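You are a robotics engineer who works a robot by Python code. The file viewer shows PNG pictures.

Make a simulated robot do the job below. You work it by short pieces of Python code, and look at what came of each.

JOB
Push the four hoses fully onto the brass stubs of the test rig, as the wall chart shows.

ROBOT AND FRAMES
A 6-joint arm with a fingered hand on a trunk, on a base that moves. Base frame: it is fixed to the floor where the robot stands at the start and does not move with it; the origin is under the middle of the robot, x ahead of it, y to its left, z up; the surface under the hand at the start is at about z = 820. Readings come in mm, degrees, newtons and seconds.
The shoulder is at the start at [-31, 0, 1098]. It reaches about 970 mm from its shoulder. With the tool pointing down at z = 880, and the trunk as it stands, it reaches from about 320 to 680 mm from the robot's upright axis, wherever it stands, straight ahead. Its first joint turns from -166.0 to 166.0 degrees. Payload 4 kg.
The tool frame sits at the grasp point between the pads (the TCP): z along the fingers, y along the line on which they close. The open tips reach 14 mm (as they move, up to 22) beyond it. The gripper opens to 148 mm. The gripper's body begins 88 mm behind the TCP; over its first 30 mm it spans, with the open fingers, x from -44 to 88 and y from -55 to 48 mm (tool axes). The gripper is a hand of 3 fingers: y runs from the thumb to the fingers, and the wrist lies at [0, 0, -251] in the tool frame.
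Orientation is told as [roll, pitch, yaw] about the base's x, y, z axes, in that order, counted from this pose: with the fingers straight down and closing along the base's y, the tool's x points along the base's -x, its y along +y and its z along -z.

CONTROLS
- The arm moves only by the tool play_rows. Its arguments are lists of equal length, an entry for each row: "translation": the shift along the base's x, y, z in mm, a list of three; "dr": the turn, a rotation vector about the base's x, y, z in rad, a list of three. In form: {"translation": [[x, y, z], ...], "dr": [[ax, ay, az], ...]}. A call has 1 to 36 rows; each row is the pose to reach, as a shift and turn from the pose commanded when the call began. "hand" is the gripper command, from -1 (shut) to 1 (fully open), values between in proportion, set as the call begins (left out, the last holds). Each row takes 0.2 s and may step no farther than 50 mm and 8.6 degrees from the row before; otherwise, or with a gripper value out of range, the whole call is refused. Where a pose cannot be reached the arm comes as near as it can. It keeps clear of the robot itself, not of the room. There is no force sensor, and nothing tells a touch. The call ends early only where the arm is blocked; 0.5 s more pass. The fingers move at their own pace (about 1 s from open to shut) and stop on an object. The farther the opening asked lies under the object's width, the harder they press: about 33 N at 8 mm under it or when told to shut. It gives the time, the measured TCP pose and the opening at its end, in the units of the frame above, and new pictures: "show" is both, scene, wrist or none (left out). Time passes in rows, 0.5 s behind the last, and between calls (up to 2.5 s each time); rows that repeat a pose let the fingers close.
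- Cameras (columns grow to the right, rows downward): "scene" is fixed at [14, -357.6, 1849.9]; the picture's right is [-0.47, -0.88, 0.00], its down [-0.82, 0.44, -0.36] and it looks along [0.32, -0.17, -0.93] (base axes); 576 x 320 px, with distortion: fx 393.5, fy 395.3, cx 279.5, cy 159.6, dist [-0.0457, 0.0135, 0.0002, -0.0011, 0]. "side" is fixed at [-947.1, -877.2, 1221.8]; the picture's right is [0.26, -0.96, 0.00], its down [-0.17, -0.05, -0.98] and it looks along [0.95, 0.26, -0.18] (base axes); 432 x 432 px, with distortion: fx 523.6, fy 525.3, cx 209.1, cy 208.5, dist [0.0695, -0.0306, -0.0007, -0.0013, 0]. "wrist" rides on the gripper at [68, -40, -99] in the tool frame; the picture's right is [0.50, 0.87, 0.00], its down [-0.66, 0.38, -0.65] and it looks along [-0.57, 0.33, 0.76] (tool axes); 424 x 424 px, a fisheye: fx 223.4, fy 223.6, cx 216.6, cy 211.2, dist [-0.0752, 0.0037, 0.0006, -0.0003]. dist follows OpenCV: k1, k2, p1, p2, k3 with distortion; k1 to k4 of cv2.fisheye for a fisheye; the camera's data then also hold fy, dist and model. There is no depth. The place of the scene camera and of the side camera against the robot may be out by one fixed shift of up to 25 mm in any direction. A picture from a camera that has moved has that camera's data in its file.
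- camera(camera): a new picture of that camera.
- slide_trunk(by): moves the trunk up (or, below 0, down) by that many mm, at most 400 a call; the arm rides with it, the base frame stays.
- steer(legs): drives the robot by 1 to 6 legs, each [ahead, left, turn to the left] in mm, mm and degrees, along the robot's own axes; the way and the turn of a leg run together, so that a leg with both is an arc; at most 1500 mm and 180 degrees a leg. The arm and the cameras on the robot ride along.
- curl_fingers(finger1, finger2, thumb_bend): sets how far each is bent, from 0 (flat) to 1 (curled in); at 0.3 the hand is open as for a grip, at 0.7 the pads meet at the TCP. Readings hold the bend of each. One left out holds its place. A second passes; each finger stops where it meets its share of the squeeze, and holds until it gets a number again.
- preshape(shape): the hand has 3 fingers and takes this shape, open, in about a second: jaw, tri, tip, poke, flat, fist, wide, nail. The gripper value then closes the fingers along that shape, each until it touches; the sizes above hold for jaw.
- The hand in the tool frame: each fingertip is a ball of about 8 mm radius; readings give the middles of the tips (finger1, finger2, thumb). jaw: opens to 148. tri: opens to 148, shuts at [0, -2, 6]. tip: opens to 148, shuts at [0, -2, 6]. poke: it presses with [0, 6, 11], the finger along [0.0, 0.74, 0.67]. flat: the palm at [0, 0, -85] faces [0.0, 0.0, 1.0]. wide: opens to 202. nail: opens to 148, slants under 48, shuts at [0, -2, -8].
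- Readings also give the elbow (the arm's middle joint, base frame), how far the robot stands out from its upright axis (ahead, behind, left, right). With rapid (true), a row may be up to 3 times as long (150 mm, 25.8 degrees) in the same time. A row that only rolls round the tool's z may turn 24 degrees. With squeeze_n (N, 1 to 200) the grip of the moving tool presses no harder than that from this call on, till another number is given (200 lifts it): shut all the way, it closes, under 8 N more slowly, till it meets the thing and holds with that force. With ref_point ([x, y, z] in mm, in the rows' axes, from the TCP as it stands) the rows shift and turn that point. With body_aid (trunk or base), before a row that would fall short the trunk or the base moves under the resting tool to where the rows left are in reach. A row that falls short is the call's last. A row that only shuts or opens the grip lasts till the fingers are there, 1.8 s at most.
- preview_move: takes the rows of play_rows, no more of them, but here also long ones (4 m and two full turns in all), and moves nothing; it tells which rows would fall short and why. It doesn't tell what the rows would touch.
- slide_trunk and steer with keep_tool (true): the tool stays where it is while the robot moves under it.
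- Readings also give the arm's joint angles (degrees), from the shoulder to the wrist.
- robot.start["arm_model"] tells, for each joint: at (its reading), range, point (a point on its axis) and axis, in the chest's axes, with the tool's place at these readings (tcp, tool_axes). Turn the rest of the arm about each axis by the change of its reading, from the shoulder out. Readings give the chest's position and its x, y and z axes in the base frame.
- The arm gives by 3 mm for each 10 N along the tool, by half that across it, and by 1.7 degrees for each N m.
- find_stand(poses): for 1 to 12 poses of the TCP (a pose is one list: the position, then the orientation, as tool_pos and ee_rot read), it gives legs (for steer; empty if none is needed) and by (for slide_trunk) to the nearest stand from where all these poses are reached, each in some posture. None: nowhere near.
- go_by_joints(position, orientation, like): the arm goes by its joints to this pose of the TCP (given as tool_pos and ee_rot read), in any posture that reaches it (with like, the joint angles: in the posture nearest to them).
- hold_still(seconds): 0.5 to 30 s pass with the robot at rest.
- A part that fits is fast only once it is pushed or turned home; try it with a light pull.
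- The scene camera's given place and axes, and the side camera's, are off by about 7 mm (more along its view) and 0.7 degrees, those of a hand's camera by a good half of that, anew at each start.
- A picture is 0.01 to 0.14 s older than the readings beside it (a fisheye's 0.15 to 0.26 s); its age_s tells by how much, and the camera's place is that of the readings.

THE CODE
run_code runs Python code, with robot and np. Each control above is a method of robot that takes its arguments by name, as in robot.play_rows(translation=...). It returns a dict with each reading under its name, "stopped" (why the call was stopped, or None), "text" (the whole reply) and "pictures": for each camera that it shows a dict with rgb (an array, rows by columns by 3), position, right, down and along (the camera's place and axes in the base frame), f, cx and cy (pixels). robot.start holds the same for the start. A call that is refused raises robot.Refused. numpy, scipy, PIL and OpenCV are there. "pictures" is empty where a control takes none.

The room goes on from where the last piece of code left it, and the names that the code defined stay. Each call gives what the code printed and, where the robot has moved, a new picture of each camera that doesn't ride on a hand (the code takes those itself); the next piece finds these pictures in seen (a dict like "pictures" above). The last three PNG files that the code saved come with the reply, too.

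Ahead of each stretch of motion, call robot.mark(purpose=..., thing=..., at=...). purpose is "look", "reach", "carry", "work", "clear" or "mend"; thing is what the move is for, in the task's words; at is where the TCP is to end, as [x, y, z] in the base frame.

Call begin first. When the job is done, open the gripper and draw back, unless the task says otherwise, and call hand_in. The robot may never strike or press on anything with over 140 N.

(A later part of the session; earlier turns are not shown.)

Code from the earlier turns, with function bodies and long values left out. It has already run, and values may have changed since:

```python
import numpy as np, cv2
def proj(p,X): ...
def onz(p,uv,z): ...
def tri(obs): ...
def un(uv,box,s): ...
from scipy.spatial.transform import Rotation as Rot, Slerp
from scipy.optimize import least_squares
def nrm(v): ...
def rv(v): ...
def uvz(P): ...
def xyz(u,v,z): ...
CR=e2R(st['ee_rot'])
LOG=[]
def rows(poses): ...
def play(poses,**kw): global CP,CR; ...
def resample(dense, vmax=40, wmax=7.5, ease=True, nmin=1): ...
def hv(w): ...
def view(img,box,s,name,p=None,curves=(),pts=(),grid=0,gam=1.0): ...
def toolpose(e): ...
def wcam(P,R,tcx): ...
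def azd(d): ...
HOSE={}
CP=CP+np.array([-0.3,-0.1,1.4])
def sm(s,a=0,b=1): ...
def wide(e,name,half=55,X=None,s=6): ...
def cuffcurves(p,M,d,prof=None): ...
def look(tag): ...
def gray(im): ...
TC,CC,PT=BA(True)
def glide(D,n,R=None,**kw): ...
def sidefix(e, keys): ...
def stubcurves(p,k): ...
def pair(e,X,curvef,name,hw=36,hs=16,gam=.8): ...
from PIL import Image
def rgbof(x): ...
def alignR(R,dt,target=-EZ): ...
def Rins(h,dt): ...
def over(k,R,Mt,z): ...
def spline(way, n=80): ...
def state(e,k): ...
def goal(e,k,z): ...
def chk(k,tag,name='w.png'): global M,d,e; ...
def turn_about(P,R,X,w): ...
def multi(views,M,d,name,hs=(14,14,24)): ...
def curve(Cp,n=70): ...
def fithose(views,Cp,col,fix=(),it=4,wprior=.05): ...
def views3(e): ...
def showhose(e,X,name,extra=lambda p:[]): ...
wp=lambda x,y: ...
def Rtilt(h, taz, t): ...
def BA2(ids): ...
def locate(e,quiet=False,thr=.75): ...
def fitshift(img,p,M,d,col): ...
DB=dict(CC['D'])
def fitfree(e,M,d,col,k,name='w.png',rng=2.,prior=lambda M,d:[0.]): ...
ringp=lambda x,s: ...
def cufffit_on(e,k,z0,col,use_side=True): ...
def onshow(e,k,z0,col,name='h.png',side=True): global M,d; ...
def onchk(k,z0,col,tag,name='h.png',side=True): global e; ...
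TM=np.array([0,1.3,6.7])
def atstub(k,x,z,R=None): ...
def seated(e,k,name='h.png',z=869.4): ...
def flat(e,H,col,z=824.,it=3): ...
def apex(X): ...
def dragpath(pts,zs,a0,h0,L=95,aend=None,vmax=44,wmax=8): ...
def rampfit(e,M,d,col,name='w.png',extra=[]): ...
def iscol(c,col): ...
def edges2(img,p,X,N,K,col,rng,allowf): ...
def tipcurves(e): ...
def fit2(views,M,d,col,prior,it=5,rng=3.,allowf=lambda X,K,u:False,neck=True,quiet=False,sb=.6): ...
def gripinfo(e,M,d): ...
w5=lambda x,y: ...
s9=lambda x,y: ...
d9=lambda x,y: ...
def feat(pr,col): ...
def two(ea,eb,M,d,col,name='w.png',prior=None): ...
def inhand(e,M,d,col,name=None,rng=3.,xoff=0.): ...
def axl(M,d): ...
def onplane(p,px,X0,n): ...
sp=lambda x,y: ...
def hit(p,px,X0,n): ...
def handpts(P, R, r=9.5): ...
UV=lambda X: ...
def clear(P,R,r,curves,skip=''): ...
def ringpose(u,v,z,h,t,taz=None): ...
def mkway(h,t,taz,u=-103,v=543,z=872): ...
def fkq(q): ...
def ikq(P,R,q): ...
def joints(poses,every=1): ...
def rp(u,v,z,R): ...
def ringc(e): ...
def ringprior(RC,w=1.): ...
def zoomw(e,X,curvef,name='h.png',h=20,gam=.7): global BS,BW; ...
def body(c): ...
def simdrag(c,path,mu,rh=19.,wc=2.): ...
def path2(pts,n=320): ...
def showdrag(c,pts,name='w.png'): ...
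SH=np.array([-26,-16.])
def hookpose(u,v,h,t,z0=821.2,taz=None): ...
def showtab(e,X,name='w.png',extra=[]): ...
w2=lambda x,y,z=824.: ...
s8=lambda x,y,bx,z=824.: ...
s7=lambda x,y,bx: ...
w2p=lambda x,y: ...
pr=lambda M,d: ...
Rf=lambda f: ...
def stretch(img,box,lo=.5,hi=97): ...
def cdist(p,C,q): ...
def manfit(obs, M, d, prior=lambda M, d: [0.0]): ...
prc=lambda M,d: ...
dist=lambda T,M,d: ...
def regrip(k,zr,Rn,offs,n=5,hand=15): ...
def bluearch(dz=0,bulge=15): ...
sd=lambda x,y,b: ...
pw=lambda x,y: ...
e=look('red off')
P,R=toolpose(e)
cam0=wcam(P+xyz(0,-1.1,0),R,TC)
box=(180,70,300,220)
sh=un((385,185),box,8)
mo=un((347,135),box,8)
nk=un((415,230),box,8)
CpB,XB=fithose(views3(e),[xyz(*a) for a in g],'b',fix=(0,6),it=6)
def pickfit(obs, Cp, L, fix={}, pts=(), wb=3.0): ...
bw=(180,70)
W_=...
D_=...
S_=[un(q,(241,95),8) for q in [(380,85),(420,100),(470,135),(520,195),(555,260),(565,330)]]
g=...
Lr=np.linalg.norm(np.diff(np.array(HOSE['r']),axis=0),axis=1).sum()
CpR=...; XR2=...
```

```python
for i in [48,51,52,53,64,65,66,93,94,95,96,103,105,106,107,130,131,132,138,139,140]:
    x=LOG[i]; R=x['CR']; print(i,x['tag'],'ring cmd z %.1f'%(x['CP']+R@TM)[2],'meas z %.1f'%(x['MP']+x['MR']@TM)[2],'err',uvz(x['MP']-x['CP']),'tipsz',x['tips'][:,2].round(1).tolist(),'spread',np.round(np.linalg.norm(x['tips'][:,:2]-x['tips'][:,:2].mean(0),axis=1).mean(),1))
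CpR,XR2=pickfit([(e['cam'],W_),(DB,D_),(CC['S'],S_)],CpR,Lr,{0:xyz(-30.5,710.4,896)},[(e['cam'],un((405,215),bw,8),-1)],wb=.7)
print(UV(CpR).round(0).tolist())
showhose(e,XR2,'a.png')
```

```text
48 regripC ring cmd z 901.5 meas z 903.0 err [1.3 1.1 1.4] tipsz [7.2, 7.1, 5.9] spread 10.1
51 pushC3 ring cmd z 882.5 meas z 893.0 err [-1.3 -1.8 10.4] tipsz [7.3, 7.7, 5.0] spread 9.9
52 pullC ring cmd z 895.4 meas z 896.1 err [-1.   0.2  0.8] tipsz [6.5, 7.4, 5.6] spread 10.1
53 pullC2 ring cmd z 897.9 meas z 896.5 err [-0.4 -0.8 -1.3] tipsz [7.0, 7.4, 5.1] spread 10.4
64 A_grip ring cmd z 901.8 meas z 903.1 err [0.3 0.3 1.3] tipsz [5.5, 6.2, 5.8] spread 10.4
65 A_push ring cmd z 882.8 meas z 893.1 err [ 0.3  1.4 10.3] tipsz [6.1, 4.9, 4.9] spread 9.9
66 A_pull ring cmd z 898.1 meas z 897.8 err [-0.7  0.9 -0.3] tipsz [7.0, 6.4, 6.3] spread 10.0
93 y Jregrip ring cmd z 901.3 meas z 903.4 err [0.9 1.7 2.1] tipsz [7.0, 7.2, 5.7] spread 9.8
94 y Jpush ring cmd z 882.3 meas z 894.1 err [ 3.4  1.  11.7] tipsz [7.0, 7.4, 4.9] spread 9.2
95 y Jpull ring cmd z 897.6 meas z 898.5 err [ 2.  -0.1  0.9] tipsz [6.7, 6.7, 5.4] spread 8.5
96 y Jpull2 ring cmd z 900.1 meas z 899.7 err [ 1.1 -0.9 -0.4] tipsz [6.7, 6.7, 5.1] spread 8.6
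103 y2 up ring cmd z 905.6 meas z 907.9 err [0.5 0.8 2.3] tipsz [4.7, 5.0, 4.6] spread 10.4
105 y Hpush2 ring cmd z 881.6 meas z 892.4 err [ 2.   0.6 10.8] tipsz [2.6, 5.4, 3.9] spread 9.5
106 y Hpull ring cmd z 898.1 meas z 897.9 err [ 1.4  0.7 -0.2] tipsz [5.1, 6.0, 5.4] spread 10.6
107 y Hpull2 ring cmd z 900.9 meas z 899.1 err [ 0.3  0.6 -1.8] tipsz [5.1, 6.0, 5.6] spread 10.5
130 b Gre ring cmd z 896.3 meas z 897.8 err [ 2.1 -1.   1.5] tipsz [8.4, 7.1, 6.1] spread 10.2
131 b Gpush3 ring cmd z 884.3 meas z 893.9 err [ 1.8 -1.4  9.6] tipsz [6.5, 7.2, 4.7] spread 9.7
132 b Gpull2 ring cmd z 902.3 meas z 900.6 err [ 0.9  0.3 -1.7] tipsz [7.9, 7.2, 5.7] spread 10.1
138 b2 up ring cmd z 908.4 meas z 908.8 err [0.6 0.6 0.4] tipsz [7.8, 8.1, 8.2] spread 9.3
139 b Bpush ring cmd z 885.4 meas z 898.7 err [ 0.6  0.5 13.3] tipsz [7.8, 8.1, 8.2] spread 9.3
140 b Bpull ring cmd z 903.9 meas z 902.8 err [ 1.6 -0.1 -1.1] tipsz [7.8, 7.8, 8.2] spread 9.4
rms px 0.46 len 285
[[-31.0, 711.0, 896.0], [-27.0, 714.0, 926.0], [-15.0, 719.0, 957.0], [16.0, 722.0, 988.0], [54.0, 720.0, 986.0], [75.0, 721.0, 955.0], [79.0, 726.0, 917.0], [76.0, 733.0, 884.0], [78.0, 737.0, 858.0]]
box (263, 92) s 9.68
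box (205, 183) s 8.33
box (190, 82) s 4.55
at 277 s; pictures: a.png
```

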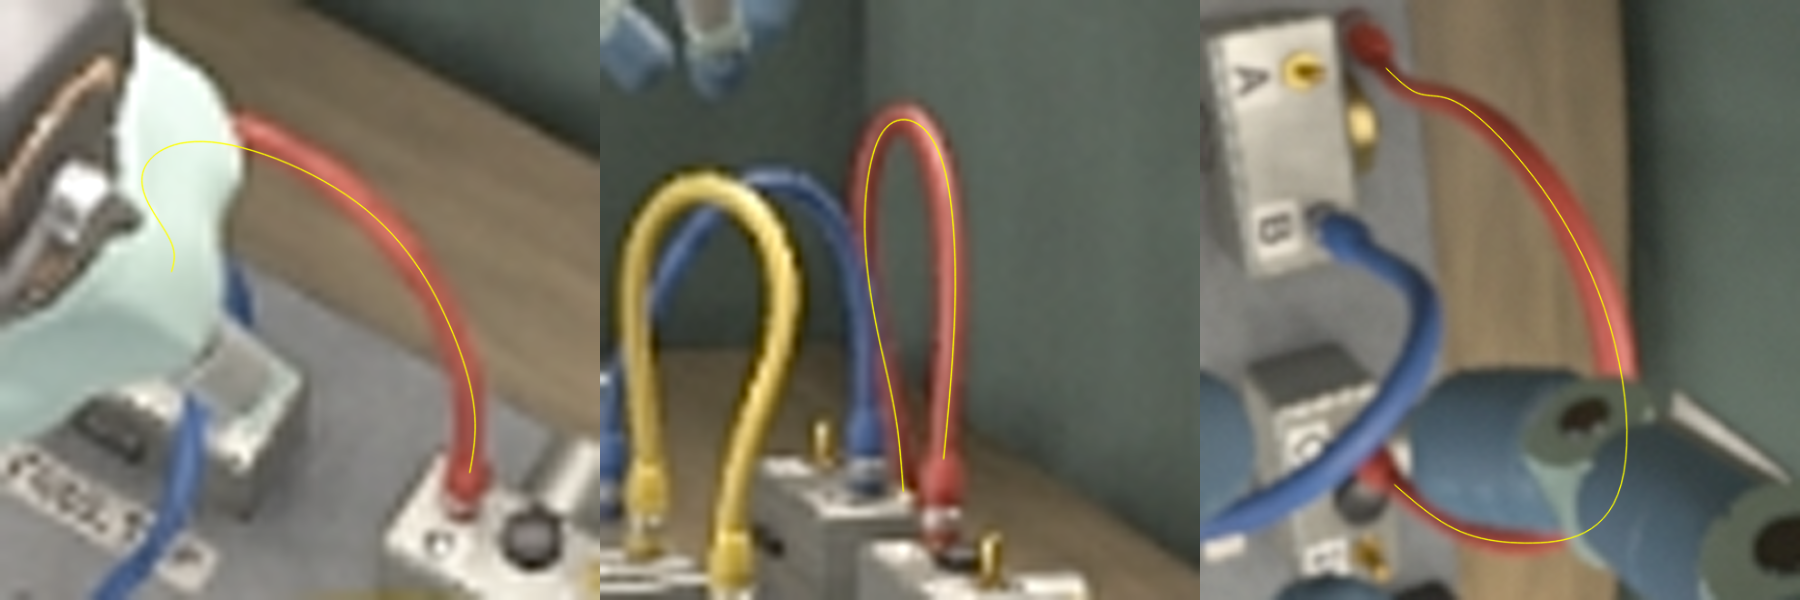

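```python
g=[(39.7,709.9,896),(39,708,925),(37,697,953),(33,672,968),(31,645,960),(30,626,930),(30.9,620.8,896)]
XB=np.vstack([curve([xyz(*a) for a in g])])
way=[(CP,CR)]+[ringpose(*a) for a in [(100,668,1000,68,20,110),(135,705,950,50,20,88),(122,734,900,40,20,75)]]
ps=resample(spline(way,150),vmax=40,wmax=8)
print(len(ps)); print(joints(ps).round(0))
for P,R in ps: print(uvz(P+R@TM).round(0),clear(P,R,18,{'b':XB,'r':XR2}))
t,d=rows(ps); print(robot.preview_move(translation=t,dr=d)['text'])
print()
for a,r_ in [((100,733,898),17),((88,732,897),17),((77,731,897),17),((77,731,897),13),((100,733,893),13),((118,733,880),13),((128,732,865),13),((131,732,852),13)]:
    P,R=ringpose(*a,40,20,75); print(a,clear(P,R,r_,{'b':XB,'r':XR2}),joints([(P,R)]).round(0))
```

```text
8
[[ 54.  33.  76.   9.  45.  42.]
 [ 51.  34.  75.   4.  46.  53.]
 [ 47.  37.  71.  -2.  48.  67.]
 [ 45.  41.  64.  -7.  52.  79.]
 [ 43.  48.  55. -10.  57.  89.]
 [ 42.  57.  42. -12.  63.  96.]
 [ 42.  65.  30. -12.  69. 100.]
 [ 42.  70.  20. -12.  74. 101.]]
[  57.  660. 1014.] {'b': (34, 'f20'), 'r': (45, 'f10'), 'rig': (126, 'th0', 'G')}
[  75.  662. 1010.] {'b': (38, 'f20'), 'r': (47, 'f10'), 'rig': (125, 'f20', 'G')}
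[  99.  667. 1001.] {'b': (48, 'f20'), 'r': (49, 'f10'), 'rig': (118, 'f20', 'A')}
[119. 680. 984.] {'b': (55, 'f21'), 'r': (48, 'f10'), 'rig': (100, 'f20', 'A')}
[132. 697. 962.] {'b': (64, 'f21'), 'r': (44, 'f20'), 'rig': (80, 'f20', 'A')}
[134. 715. 934.] {'b': (66, 'f21'), 'r': (36, 'f20'), 'rig': (55, 'f20', 'A')}
[127. 728. 911.] {'b': (59, 'f21'), 'r': (26, 'f21'), 'rig': (33, 'f20', 'A')}
[122. 734. 900.] {'b': (54, 'f21'), 'r': (21, 'f21'), 'rig': (24, 'f20', 'A')}
every row is in reach
fingertips at the last pose, as now bent (base frame): [[489.0, -583.0, 906.0], [467.0, -558.0, 899.0], [501.0, -552.0, 894.0]]

(100, 733, 898) {'b': (33, 'f21'), 'r': (5, 'f20'), 'rig': (9, 'f20', 'A')} [[ 44.  66.  30. -12.  68. 100.]]
(88, 732, 897) {'b': (21, 'f21'), 'r': (0, 'f20'), 'rig': (8, 'f20', 'A')} [[ 45.  64.  34. -12.  66. 100.]]
(77, 731, 897) {'b': (11, 'f21'), 'r': (4, 'f20'), 'rig': (13, 'f20', 'A')} [[ 46.  63.  37. -12.  64.  99.]]
(77, 731, 897) {'b': (12, 'f21'), 'r': (0, 'f20'), 'rig': (13, 'f20', 'A')} [[ 46.  63.  37. -12.  64.  99.]]
(100, 733, 893) {'b': (35, 'f21'), 'r': (7, 'f20'), 'rig': (9, 'f20', 'A')} [[ 44.  66.  31. -12.  68. 101.]]
(118, 733, 880) {'b': (53, 'f21'), 'r': (23, 'f21'), 'rig': (8, 'f20', 'tap')} [[ 43.  69.  26. -13.  70. 102.]]
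(128, 732, 865) {'b': (63, 'f21'), 'r': (33, 'palm'), 'rig': (10, 'f21', 'tap')} [[ 42.  72.  23. -13.  70. 103.]]
(131, 732, 852) {'b': (67, 'f21'), 'r': (34, 'palm'), 'rig': (8, 'f21', 'tap')} [[ 41.  73.  21. -13.  70. 103.]]
at 277 s; pictures: scene, side
```

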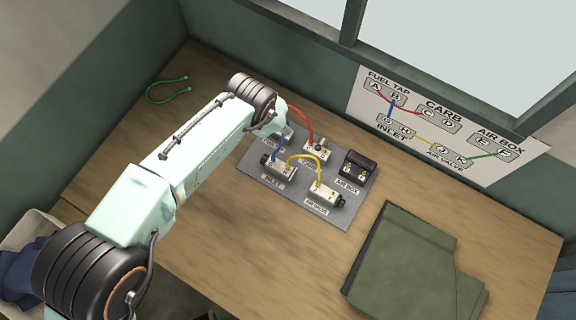

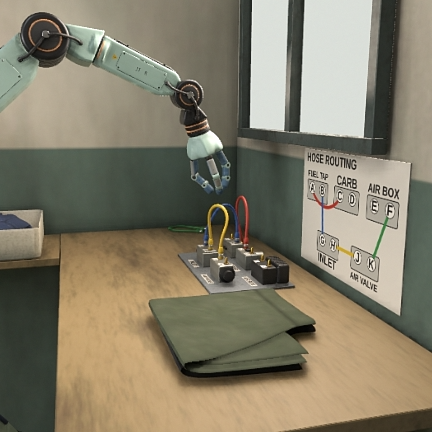

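```python
way=[(CP,CR)]+[ringpose(*a) for a in [(100,668,1000,66,20,112),(133,703,950,46,21,92),(118,729,899,36,21,82)]]
ps=resample(spline(way,150),vmax=36,wmax=7.5)
robot.mark(purpose='mend',thing='red hose end that came off stub A',at=ps[-1][0].round(0).tolist())
r=play(ps+[ps[-1]]*2,hand=hv(24))
e=look('r3 pre'); locate(e)
showhose(e,XR2[45:],'a.png')
Image.fromarray(view(e['p']['rgb'],(0,0,424,424),2.5,None,e['cam'],[(XR2,1)],gam=.75)).save('b.png')
```

```text
t=279.5 stop=None pos=[ 480.5 -558.7  903.2] err=[ 1.5  1.5 -1.7] rot_err=[ 0.2 -0.2  0.1] q=[ 42.8  61.3   0.   39.6 -12.7  61.2 107.2] w=24.3 bend=[0.64, 0.64, 0.63] tips=[[16.9, 10.4, 5.6], [-16.5, 9.7, 6.3], [1.1, -21.3, 6.2]] chest=[-60.2, -0.0, 1102.8]
snap 143 r3 pre cam in tool [ 67.8 -37.7 -98.5]
locate [] shift [0.0, 0.0, 0.0, 0.0, 0.0, 0.0] res None vs cmd [ 0.7 -1.8 -2. ]
box (261, 92) s 15.00
box (202, 183) s 8.33
box (216, 166) s 3.75
at 280 s; pictures: scene, side, a.png, b.png
```

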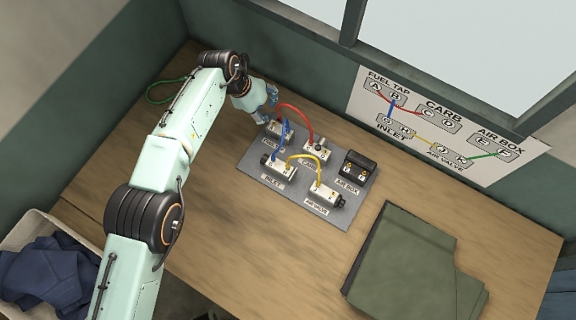

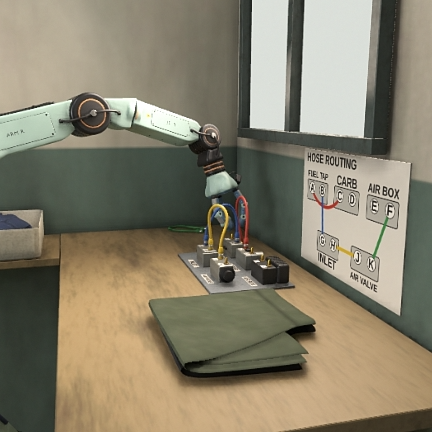

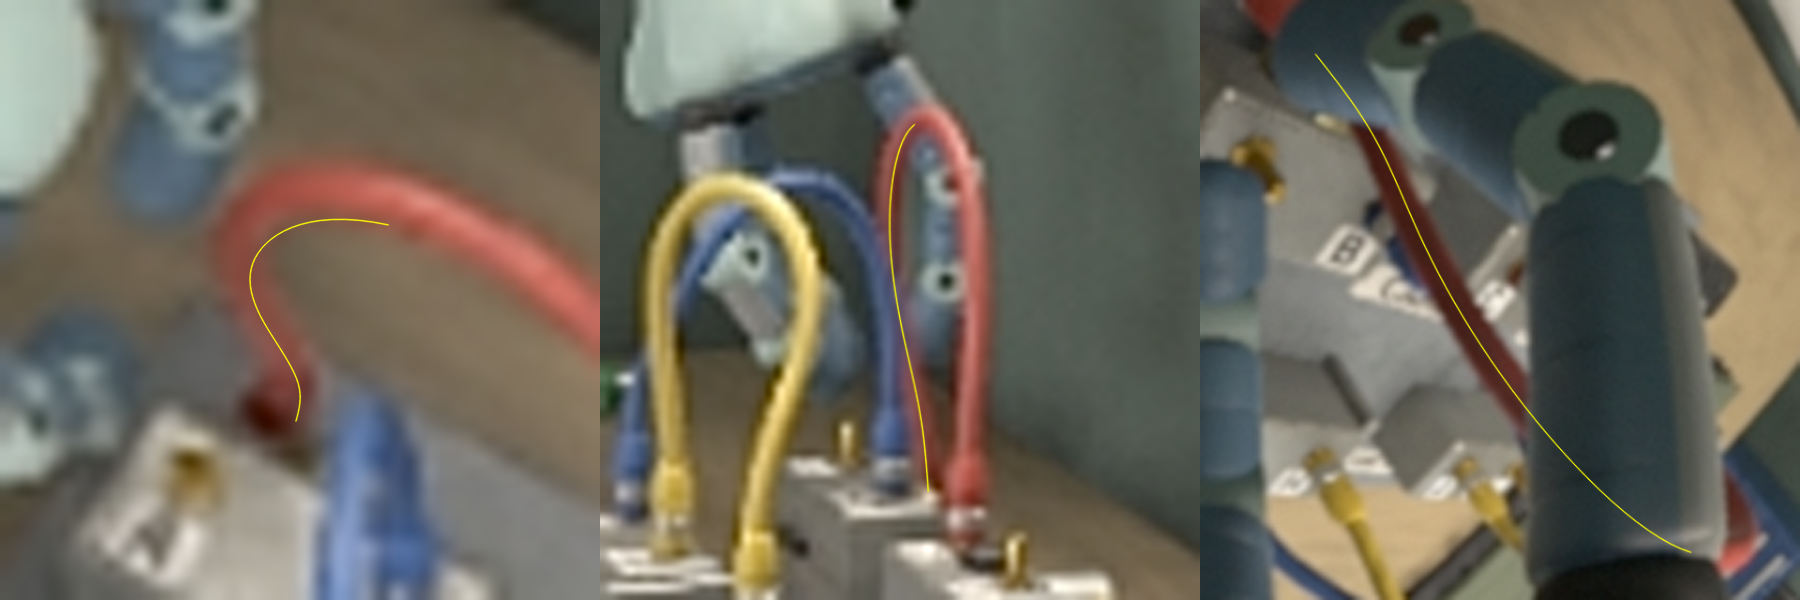

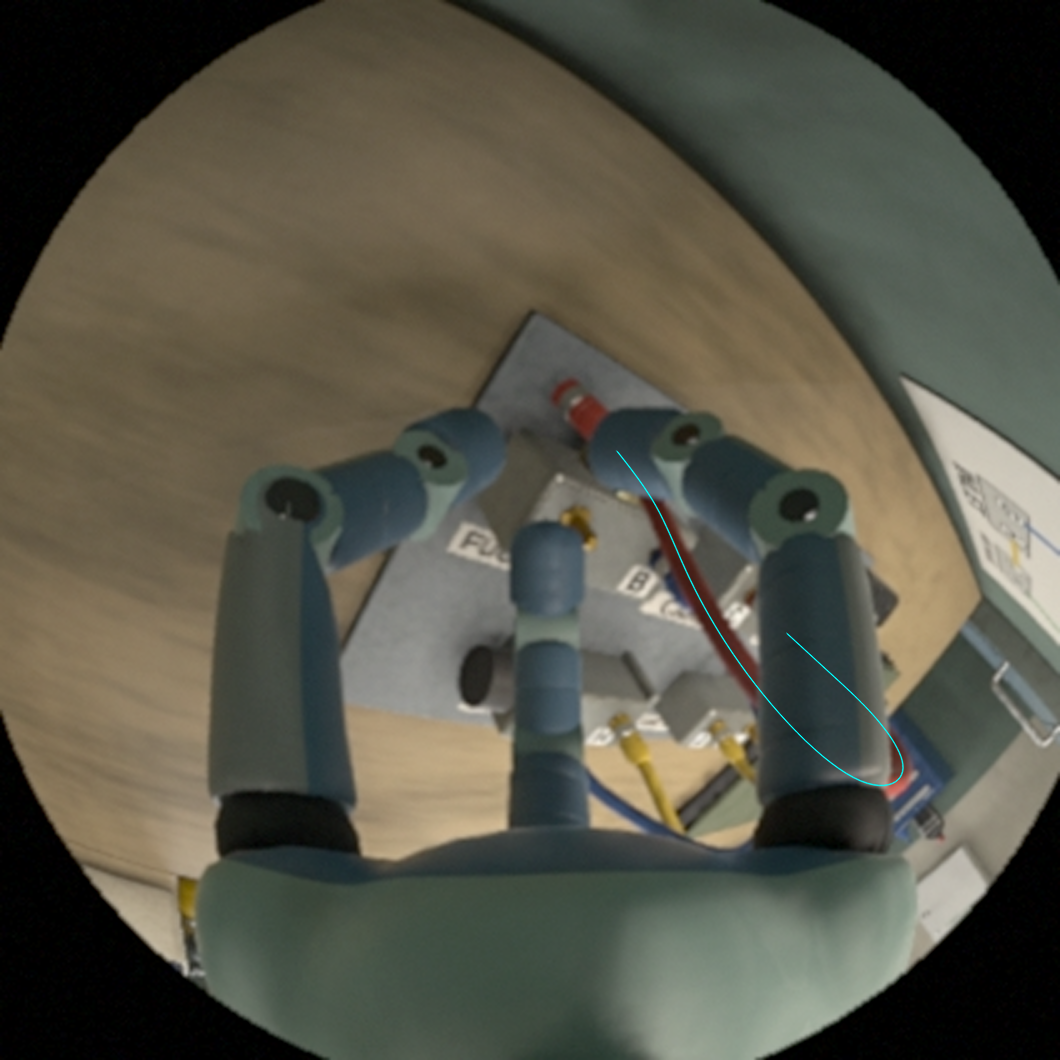

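```python
e0=LOG[142]
Image.fromarray(view(e['p']['rgb'],(200,130,320,290),8,None,e['cam'],stubcurves(e['cam'],'A'),gam=.6)).save('a.png')
print(tri([(e0['cam'],un((347,135),bw,8)),(e['cam'],un((565,391),(0,0),2.5))]), uvz(tri([(e0['cam'],un((347,135),bw,8)),(e['cam'],un((565,391),(0,0),2.5))])[0]))
W2=[un(q,(0,0),2.5) for q in [(652,505),(668,540),(690,580),(715,625),(745,672)]]
C_,X_=pickfit([(e0['cam'],W_),(DB,D_),(e['cam'],W2)],CpR,Lr,{0:xyz(-30.5,710.4,896)},[(e0['cam'],un((405,215),bw,8),-1)],wb=.7)
print(UV(C_).round(0).tolist()); print(UV(X_[-25::3]).round(1).tolist())
```

```text
(array([ 459.4, -588.8,  825.1]), [array([0.4, 0.3]), array([-0.7,  0.1])]) [ 89.2 741.5 825.1]
rms px 0.19 len 286
[[-31.0, 711.0, 896.0], [-28.0, 715.0, 925.0], [-15.0, 719.0, 955.0], [10.0, 721.0, 985.0], [51.0, 720.0, 988.0], [74.0, 720.0, 960.0], [79.0, 726.0, 919.0], [76.0, 732.0, 882.0], [78.0, 737.0, 858.0]]
[[79.5, 723.4, 932.7], [79.7, 725.0, 923.2], [79.1, 726.6, 913.8], [78.1, 728.2, 904.5], [77.1, 729.8, 895.2], [76.4, 731.5, 885.9], [76.5, 733.3, 876.6], [77.2, 735.1, 867.3], [78.4, 736.9, 858.0]]
at 280 s; pictures: a.png
```

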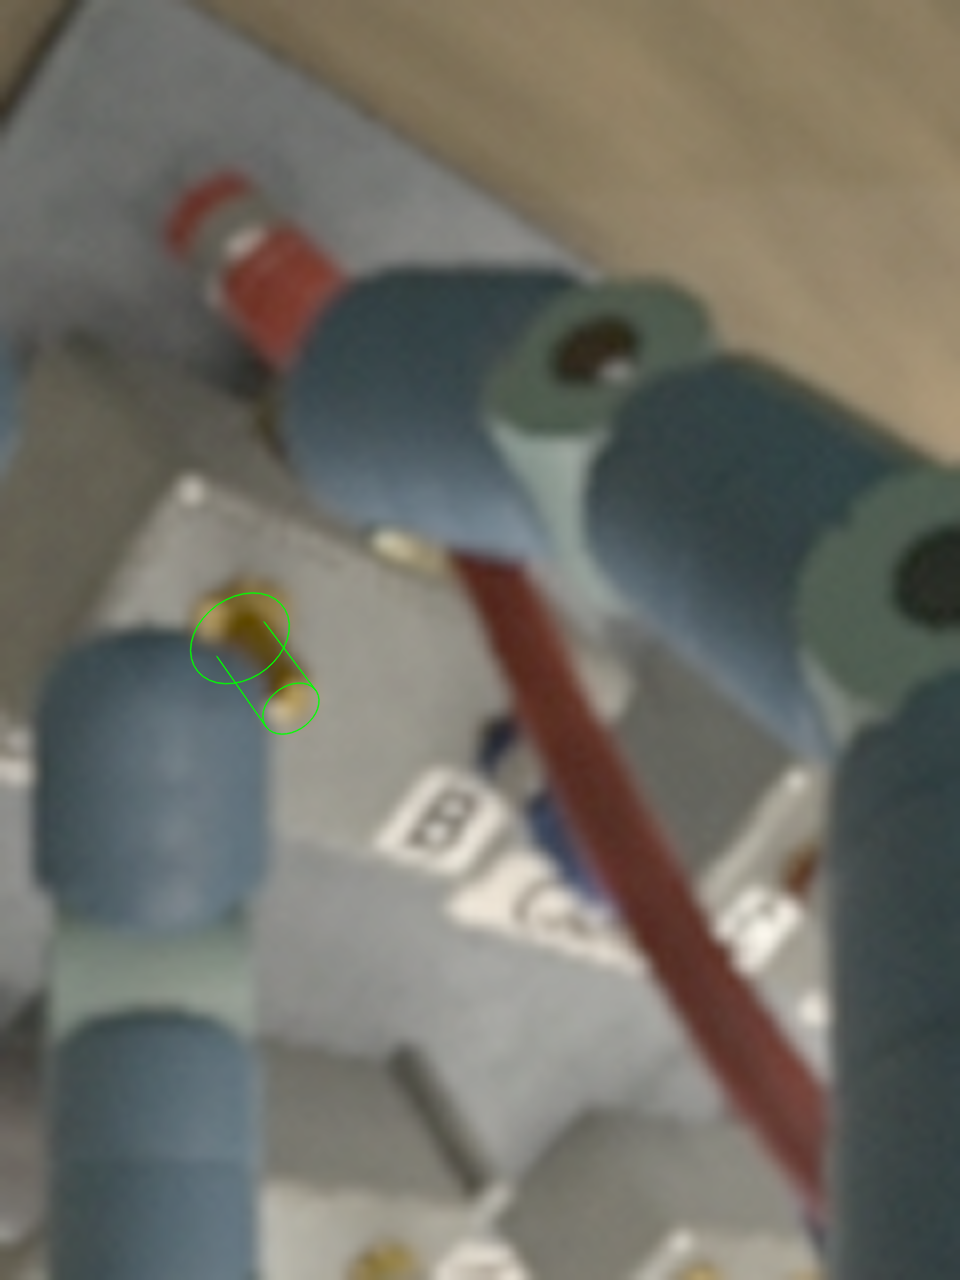

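```python
XR2=X_
way=[(CP,CR),ringpose(97,730,898.5,36,21,82),ringpose(77,730.5,897.5,36,21,82)]
ps=resample(spline(way,60),vmax=16,wmax=7.5)
print([clear(P,R,17.5,{'b':XB,'r':XR2}) for P,R in ps])
r=play(ps+[ps[-1]]*2)
e=look('r3 at'); locate(e); print(uvz(ringc(e)))
Image.fromarray(view(e['p']['rgb'],(140,110,330,330),5,None,e['cam'],[(XR2,1)],gam=.65)).save('b.png')
wide(e,'a.png',30,xyz(77,730,900),12)
```

```text
[{'b': (48, 'f21'), 'r': (19, 'f20'), 'rig': (16, 'f20', 'A')}, {'b': (39, 'f21'), 'r': (11, 'f20'), 'rig': (9, 'f20', 'A')}, {'b': (26, 'f21'), 'r': (3, 'f20'), 'rig': (6, 'f20', 'A')}, {'b': (17, 'f21'), 'r': (2, 'f20'), 'rig': (9, 'f20', 'A')}, {'b': (12, 'f21'), 'r': (5, 'f20'), 'rig': (12, 'f20', 'A')}]
t=281.0 stop=None pos=[ 444.2 -584.   902.5] err=[-0.4 -1.4 -0.9] rot_err=[ 0.2 -0.2  0.2] q=[ 46.1  59.2   0.   44.6 -11.8  57.5 104.1] w=24.3 bend=[0.64, 0.64, 0.63] tips=[[16.9, 10.4, 5.6], [-16.5, 9.7, 6.3], [1.1, -21.3, 6.2]] chest=[-60.1, -0.1, 1102.8]
snap 144 r3 at cam in tool [  67.   -41.  -101.5]
locate ['tC'] shift [-0.33, 0.39, 0.35, 0.0, 0.01, -0.01] res 0.03 vs cmd [ 0.2 -1.3 -0.1]
[ 79.1 729.5 897.8]
S box (249, 85) s 12
D box (209, 197) s 12
at 281 s; pictures: scene, side, b.png, a.png
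```

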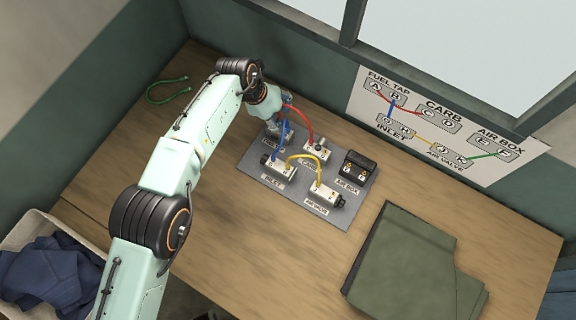

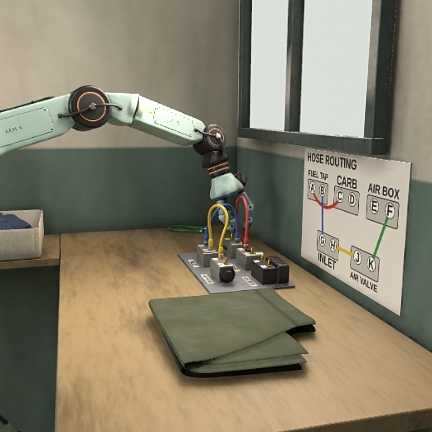

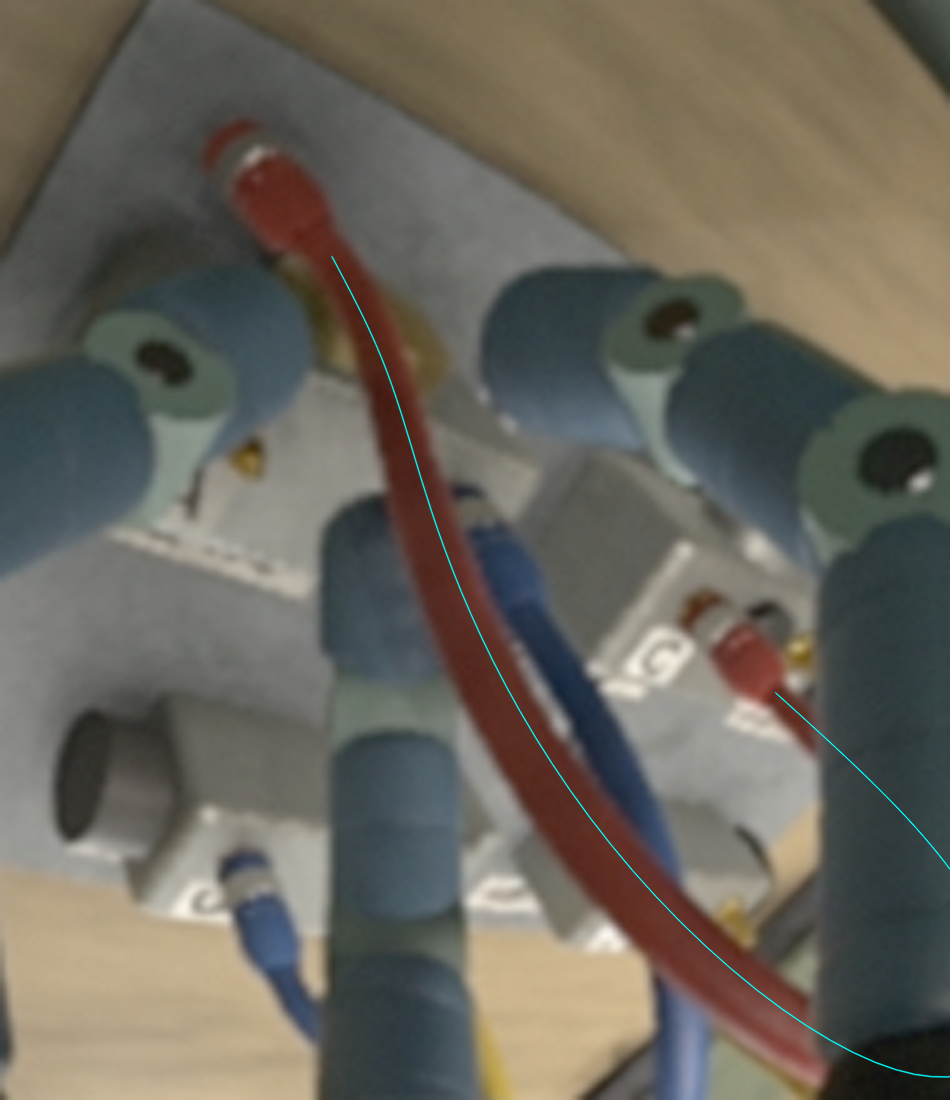

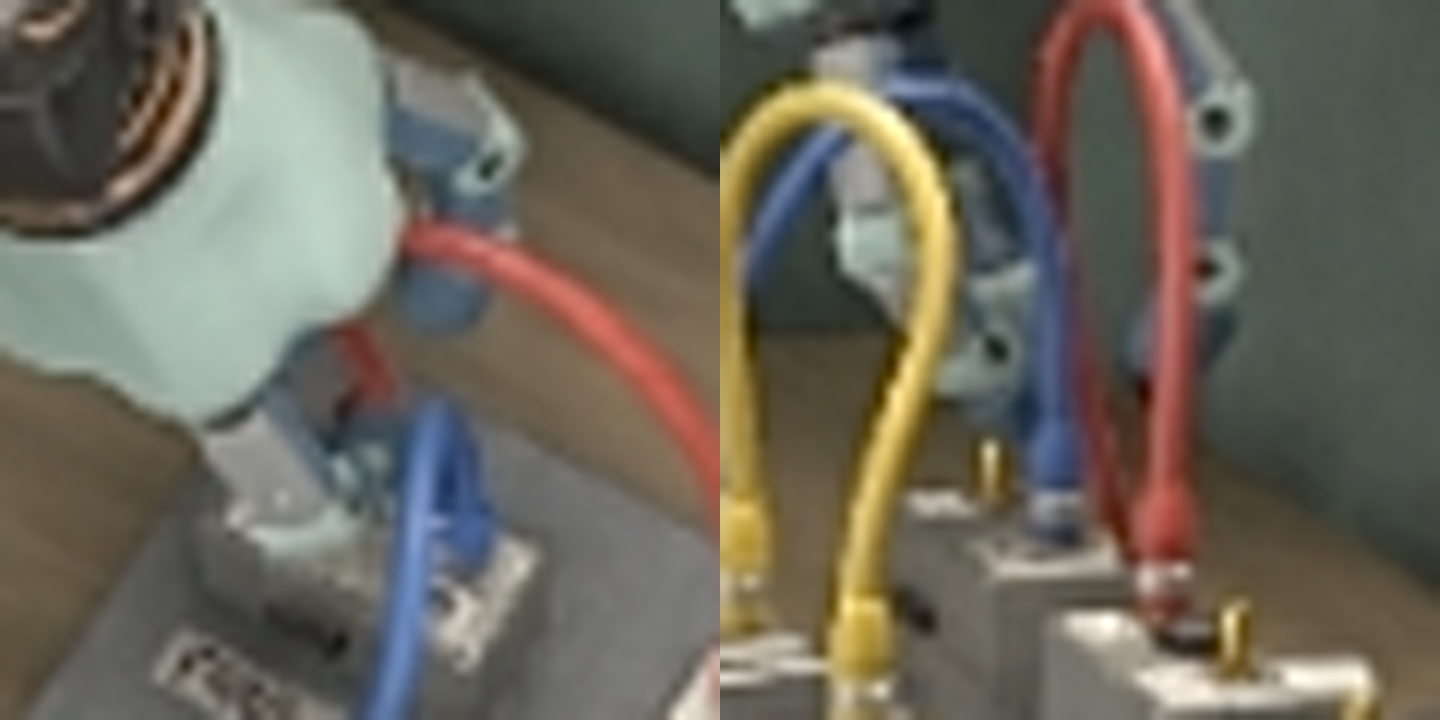

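```python
M0=xyz(89,741,829.5); d0=nrm(M0-xyz(79,737,855))
Mt=e['R'].T@(M0-e['P']); dt=e['R'].T@d0
Rn=Rtilt(48,66,34); dn_=Rn@dt; print('cuff dir',uvz(dn_*100)/100)
Pn=PT['A']+[0,0,13]-Rn@Mt; print('ring',uvz(Pn+Rn@TM))
Mid=lambda f,M:( (lambda R:(M-R@Mt,R))(rv(Rot.from_matrix(Rn@CR.T).as_rotvec()*f)@CR) )
way=[(CP,CR),Mid(.15,xyz(90,742,852)),Mid(.5,xyz(90,737,881)),Mid(.85,xyz(87,722,895)),(Pn,Rn)]
ps=resample(spline(way,100),vmax=20,wmax=6)
print(joints(ps).round(0))
for P,R in ps: print(uvz(P+R@Mt).round(0),uvz(P+R@TM).round(0),clear(P,R,11,{'b':XB}))
t,d=rows(ps); print(robot.preview_move(translation=t,dr=d)['text'])
```

```text
cuff dir [ 0.1  0.1 -1. ]
ring [ 92.4 699.6 963.3]
[[ 46.  59.  44. -13.  59. 104.]
 [ 45.  59.  43. -14.  61. 104.]
 [ 44.  58.  41. -17.  64. 104.]
 [ 43.  57.  41. -20.  66. 103.]
 [ 41.  55.  44. -25.  66. 104.]
 [ 40.  53.  49. -29.  65. 105.]
 [ 39.  52.  52. -31.  64. 106.]]
[ 89. 742. 835.] [ 78. 731. 903.] {'b': (15, 'f21'), 'rig': (16, 'f20', 'A')}
[ 90. 742. 848.] [ 81. 731. 916.] {'b': (18, 'f21'), 'rig': (27, 'f20', 'A')}
[ 90. 741. 864.] [ 84. 730. 933.] {'b': (23, 'f21'), 'rig': (42, 'f20', 'A')}
[ 90. 737. 880.] [ 88. 726. 949.] {'b': (30, 'f21'), 'rig': (57, 'th0', 'A')}
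[ 88. 727. 893.] [ 92. 716. 962.] {'b': (36, 'f21'), 'rig': (67, 'th0', 'A')}
[ 86. 716. 896.] [ 93. 705. 964.] {'b': (38, 'f21'), 'rig': (69, 'th0', 'A')}
[ 84. 710. 895.] [ 92. 700. 963.] {'b': (38, 'f21'), 'rig': (69, 'th0', 'A')}
every row is in reach
fingertips at the last pose, as now bent (base frame): [[449.0, -567.0, 971.0], [423.0, -545.0, 965.0], [455.0, -538.0, 952.0]]
at 281 s; pictures: scene, side
```

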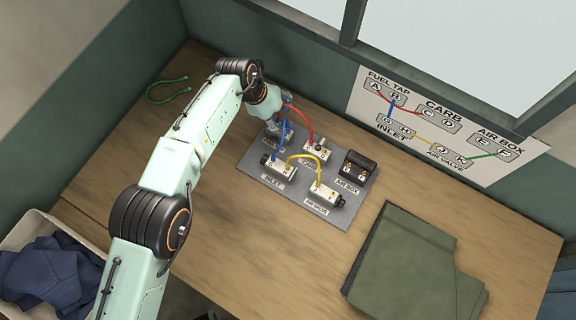

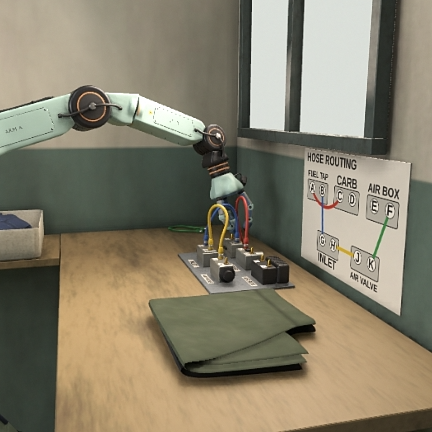

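```python
robot.mark(purpose='mend',thing='red hose back onto stub A',at=Pn.round(0).tolist())
r=play([(CP,CR)],hand=-1,squeeze_n=200)
print(r['gripper_width'],r['fingertips'])
r=play(ps+[ps[-1]]*2)
e=look('r3 hover'); locate(e); M,d=state(e,'A')
Image.fromarray(view(e['p']['rgb'],(130,100,300,280),6,None,e['cam'],cuffcurves(e['cam'],M,d)+stubcurves(e['cam'],'A'),gam=.65)).save('b.png')
wide(e,'a.png',30,xyz(84,710,910),12)
```

```text
t=282.3 stop=None pos=[ 444.7 -582.9  903.7] err=[ 0.1 -0.3  0.3] rot_err=[ 0.2 -0.2  0.2] q=[ 46.1  59.2   0.   44.6 -11.9  57.6 104.1] w=0.1 bend=[0.67, 0.68, 0.7] tips=[[8.9, 6.3, 7.5], [-7.4, 5.0, 8.5], [-0.3, -10.3, 8.3]] chest=[-60.2, -0.0, 1102.8]
0.1 [[8.9, 6.3, 7.5], [-7.4, 5.0, 8.5], [-0.3, -10.3, 8.3]]
t=284.3 stop=None pos=[ 444.5 -547.3  967.7] err=[ 1.7 -0.2 -0.4] rot_err=[0.2 0.1 0.1] q=[ 39.2  51.8   0.   51.5 -30.5  64.1 105.8] w=0.1 bend=[0.68, 0.69, 0.7] tips=[[8.1, 4.8, 6.3], [-6.3, 3.9, 7.9], [-0.2, -8.6, 7.3]] chest=[-60.2, -0.2, 1102.7]
snap 145 r3 hover cam in tool [ 66.6 -39.7 -99.3]
locate ['tA', 'tB', 'l1', 'l2'] shift [-1.09, -0.86, 0.54, -0.02, 0.01, 0.01] res 0.15 vs cmd [-0.2 -0.6  0.2]
mouth-stub [-0.16, -0.78, 13.15] z 894.9 dir [0.071, 0.096, -0.993]
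S box (243, 88) s 12
D box (201, 193) s 12
at 284 s; pictures: scene, side, b.png, a.png
```

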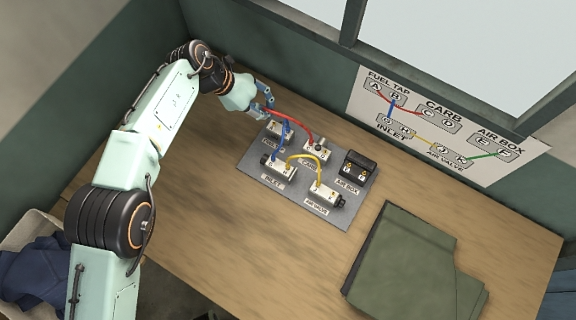

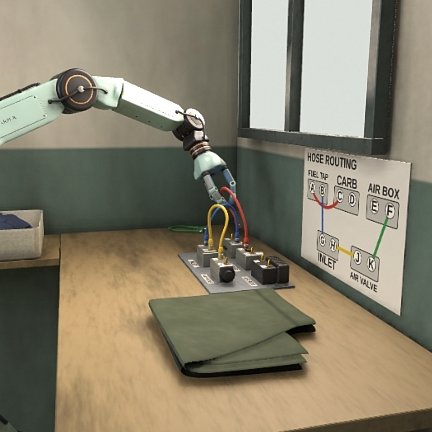

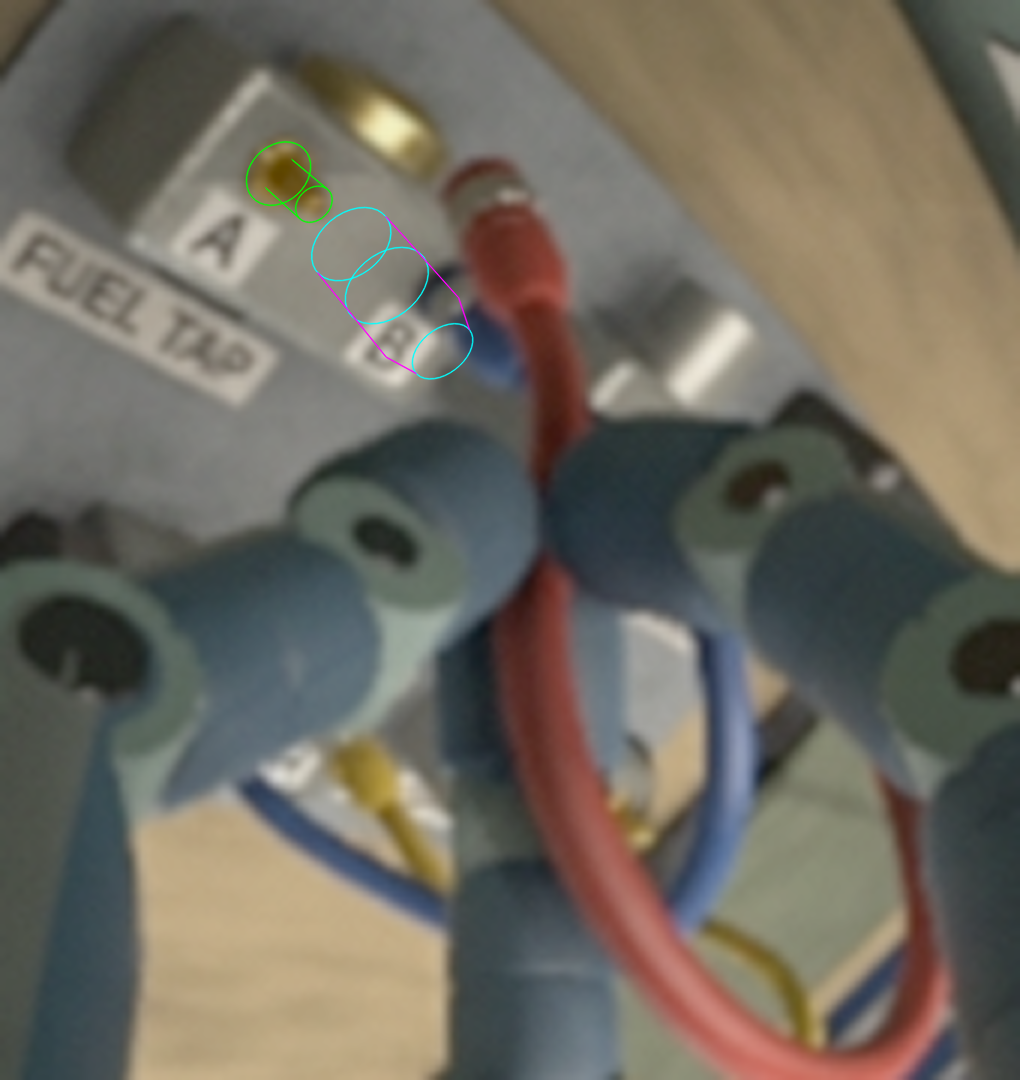

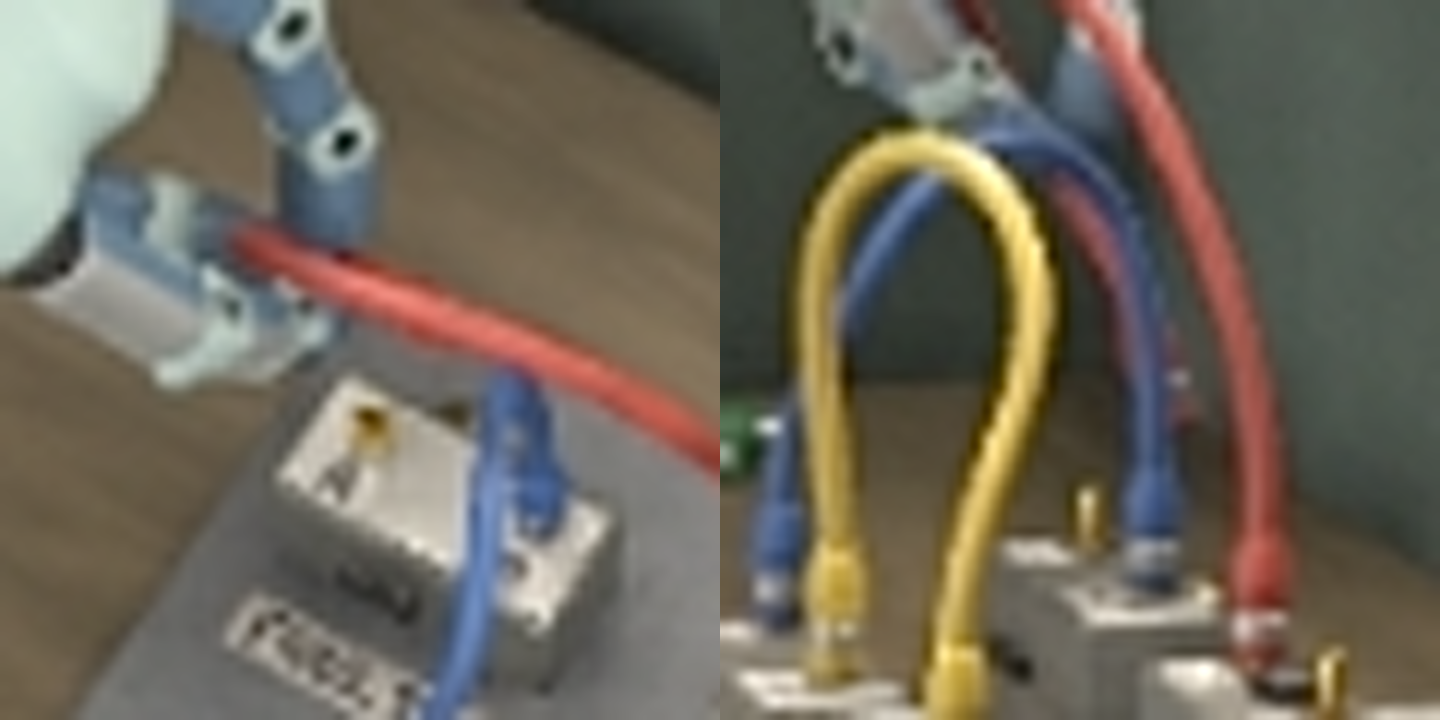

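```python
b6=(130,100); bs=(201,193)
obs=[(e['cam'],un((487,157),b6,6),('ring',0,6.2),.4),(e['cam'],un((455,170),b6,6),('ring',0,6.2),.4),(e['cam'],un((443,200),b6,6),'sil',.4),(e['cam'],un((529,180),b6,6),'sil',.4),
(e['cam'],un((470,265),b6,6),'sil',.4),(e['cam'],un((559,250),b6,6),'sil',.4),(e['cam'],un((537,303),b6,6),('ax',26.5),1.),(DB,un((465,420),bs,12),('ax',0),.5),(DB,un((455,378),bs,12),('ax',9),.8)]
M,d=manfit(obs,xyz(72,728,900),xyz(0,.3,-1))
print(uvz(M),uvz(d*100),uvz(ringc(e)),np.linalg.norm(M-ringc(e)))
zoomw(e,M-10*d,lambda p:cuffcurves(p,M,d),h=25)
```

```text
res [1.3, 0.3, 1.4, 0.4, -0.6, 0.4, -0.5, 1.0, -1.4, 0.4, -1.2, 0.9, 0.0] sd uvz [0.8 0.3 1. ]
[ 73.6 727.8 897.6] [ -5.8  35.1 -93.5] [ 93.2 699.2 962.4] 73.53761247330314
BW (188, 112, 238, 162) s 12 BS (227, 214, 247, 234) s 30
at 284 s; pictures: h.png
```

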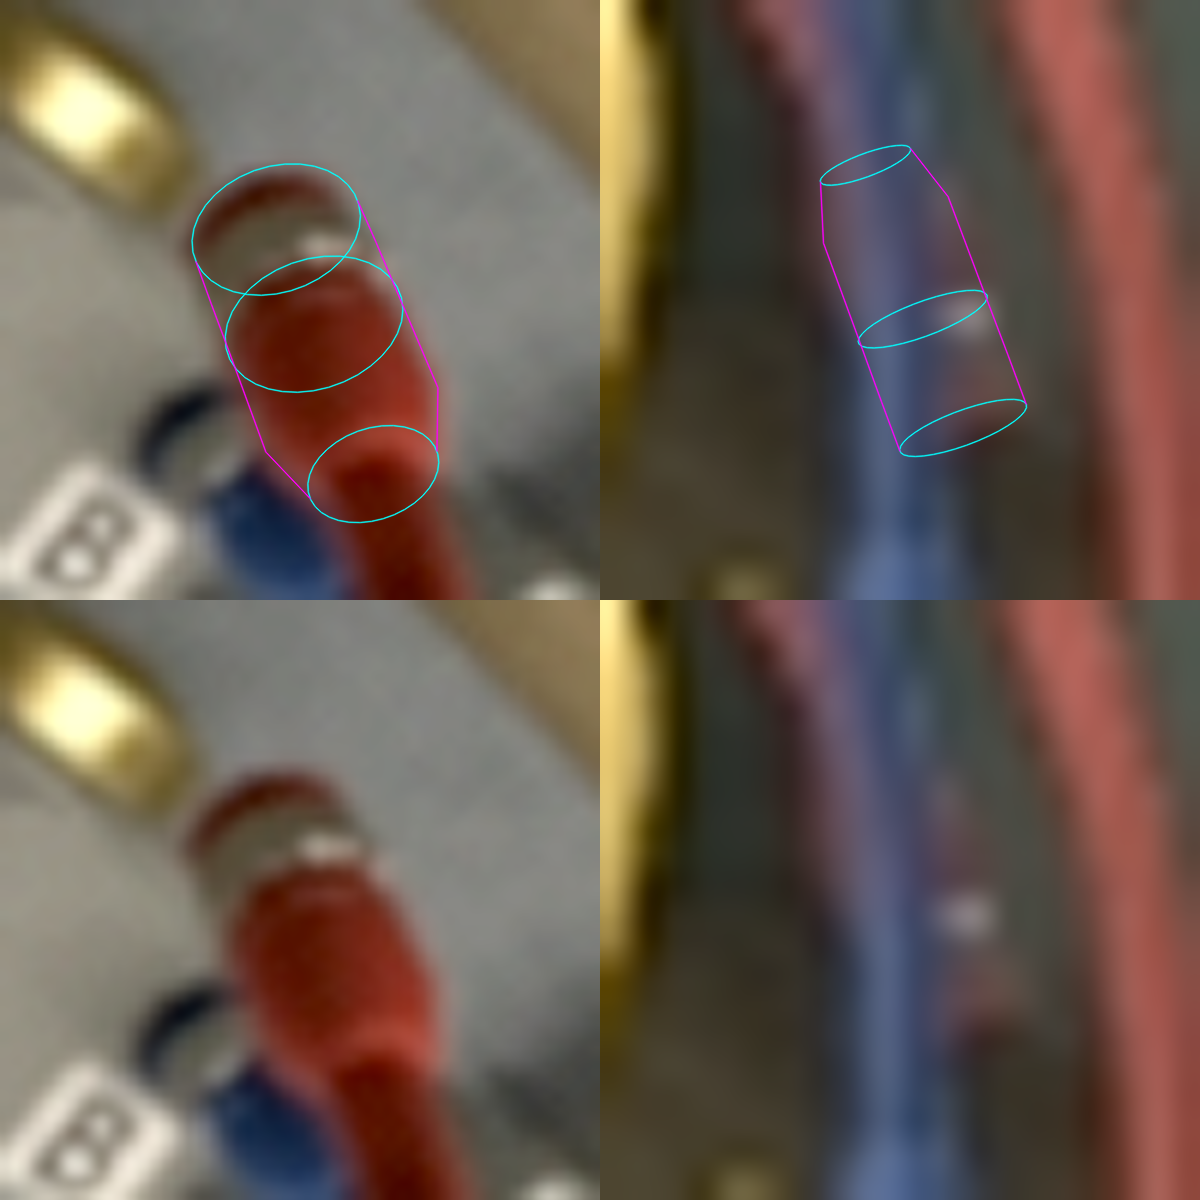

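```python
Mt=e['R'].T@(M-e['P']); dt=e['R'].T@d
best=[]
for h in (50,58,64):
  for taz in range(50,100,5):
    for t in range(14,34,2):
        R=Rtilt(h,taz,t); dd=R@dt; P=PT['A']+[0,0,6]-R@Mt; W=uvz(P+R@[0,0,-251]); L=np.linalg.norm(W-[SH[0],SH[1],1098])
        if L<712: best.append((round(np.degrees(np.arccos(-dd[2])),1),h,taz,t,round(L),uvz(dd*100).round(0).tolist()))
for h in (50,58,64): print(sorted(b for b in best if b[1]==h)[:3])
```

```text
[(np.float64(10.3), 50, 55, 22, 710, [7.0, 17.0, -98.0]), (np.float64(10.4), 50, 55, 20, 712, [10.0, 15.0, -98.0]), (np.float64(10.5), 50, 55, 24, 708, [4.0, 18.0, -98.0])]
[(np.float64(7.3), 58, 55, 22, 712, [7.0, 11.0, -99.0]), (np.float64(7.3), 58, 55, 24, 710, [3.0, 12.0, -99.0]), (np.float64(7.9), 58, 55, 26, 709, [0.0, 14.0, -99.0])]
[(np.float64(4.9), 64, 55, 24, 712, [3.0, 8.0, -100.0]), (np.float64(5.5), 64, 55, 26, 710, [-1.0, 10.0, -100.0]), (np.float64(6.7), 64, 55, 28, 709, [-4.0, 11.0, -99.0])]
at 284 s; pictures: none, as the robot has not moved
```

```python
Rn=Rtilt(58,57,24); offP=e['P']-e['CP']
Pn=PT['A']+[0,0,6.5]-Rn@Mt-offP
print(uvz(Pn+Rn@TM),joints([(Pn,Rn)]).round(0),clear(Pn,Rn,10,{'b':XB}))
v=Rot.from_matrix(Rn@CR.T).as_rotvec(); M0=CP+CR@Mt; M1=Pn+Rn@Mt
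ps=[]
for k in range(1,5):
    f=sm(k/4); R=rv(v*f)@CR; Mk=M0+(M1-M0)*[f,f,f**2]; ps.append((Mk-R@Mt,R))
r=play(ps+[ps[-1]]*2)
e=look('r3 near'); locate(e); M,d=state(e,'A')
zoomw(e,M-6*d,lambda p:cuffcurves(p,M,d)+stubcurves(p,'A'),h=25)
```

```text
[ 95.1 695.4 959.8] [[ 42.  57.  38. -18.  75.  85.]] {'b': (37, 'f21'), 'rig': (69, 'th0', 'A')}
t=285.6 stop=None pos=[ 444.3 -543.5  965.7] err=[ 1.5 -0.4  0.3] rot_err=[-0.   0.1 -0.1] q=[ 41.9  57.8   0.   36.8 -18.5  75.9  84.8] w=0.1 bend=[0.68, 0.69, 0.7] tips=[[8.1, 4.8, 6.3], [-7.3, 4.0, 8.7], [-0.2, -8.6, 7.3]] chest=[-60.1, -0.1, 1102.8]
snap 146 r3 near cam in tool [ 67.7 -39.8 -99.7]
locate ['tA', 'l1', 'l2'] shift [-1.5, -0.4, 0.46, -0.02, 0.01, 0.01] res 0.21 vs cmd [-0.3 -0.7  1. ]
mouth-stub [-0.32, -0.11, 7.37] z 889.1 dir [0.037, 0.136, -0.99]
BW (187, 109, 237, 159) s 12 BS (221, 218, 241, 238) s 30
at 286 s; pictures: scene, side, h.png
```

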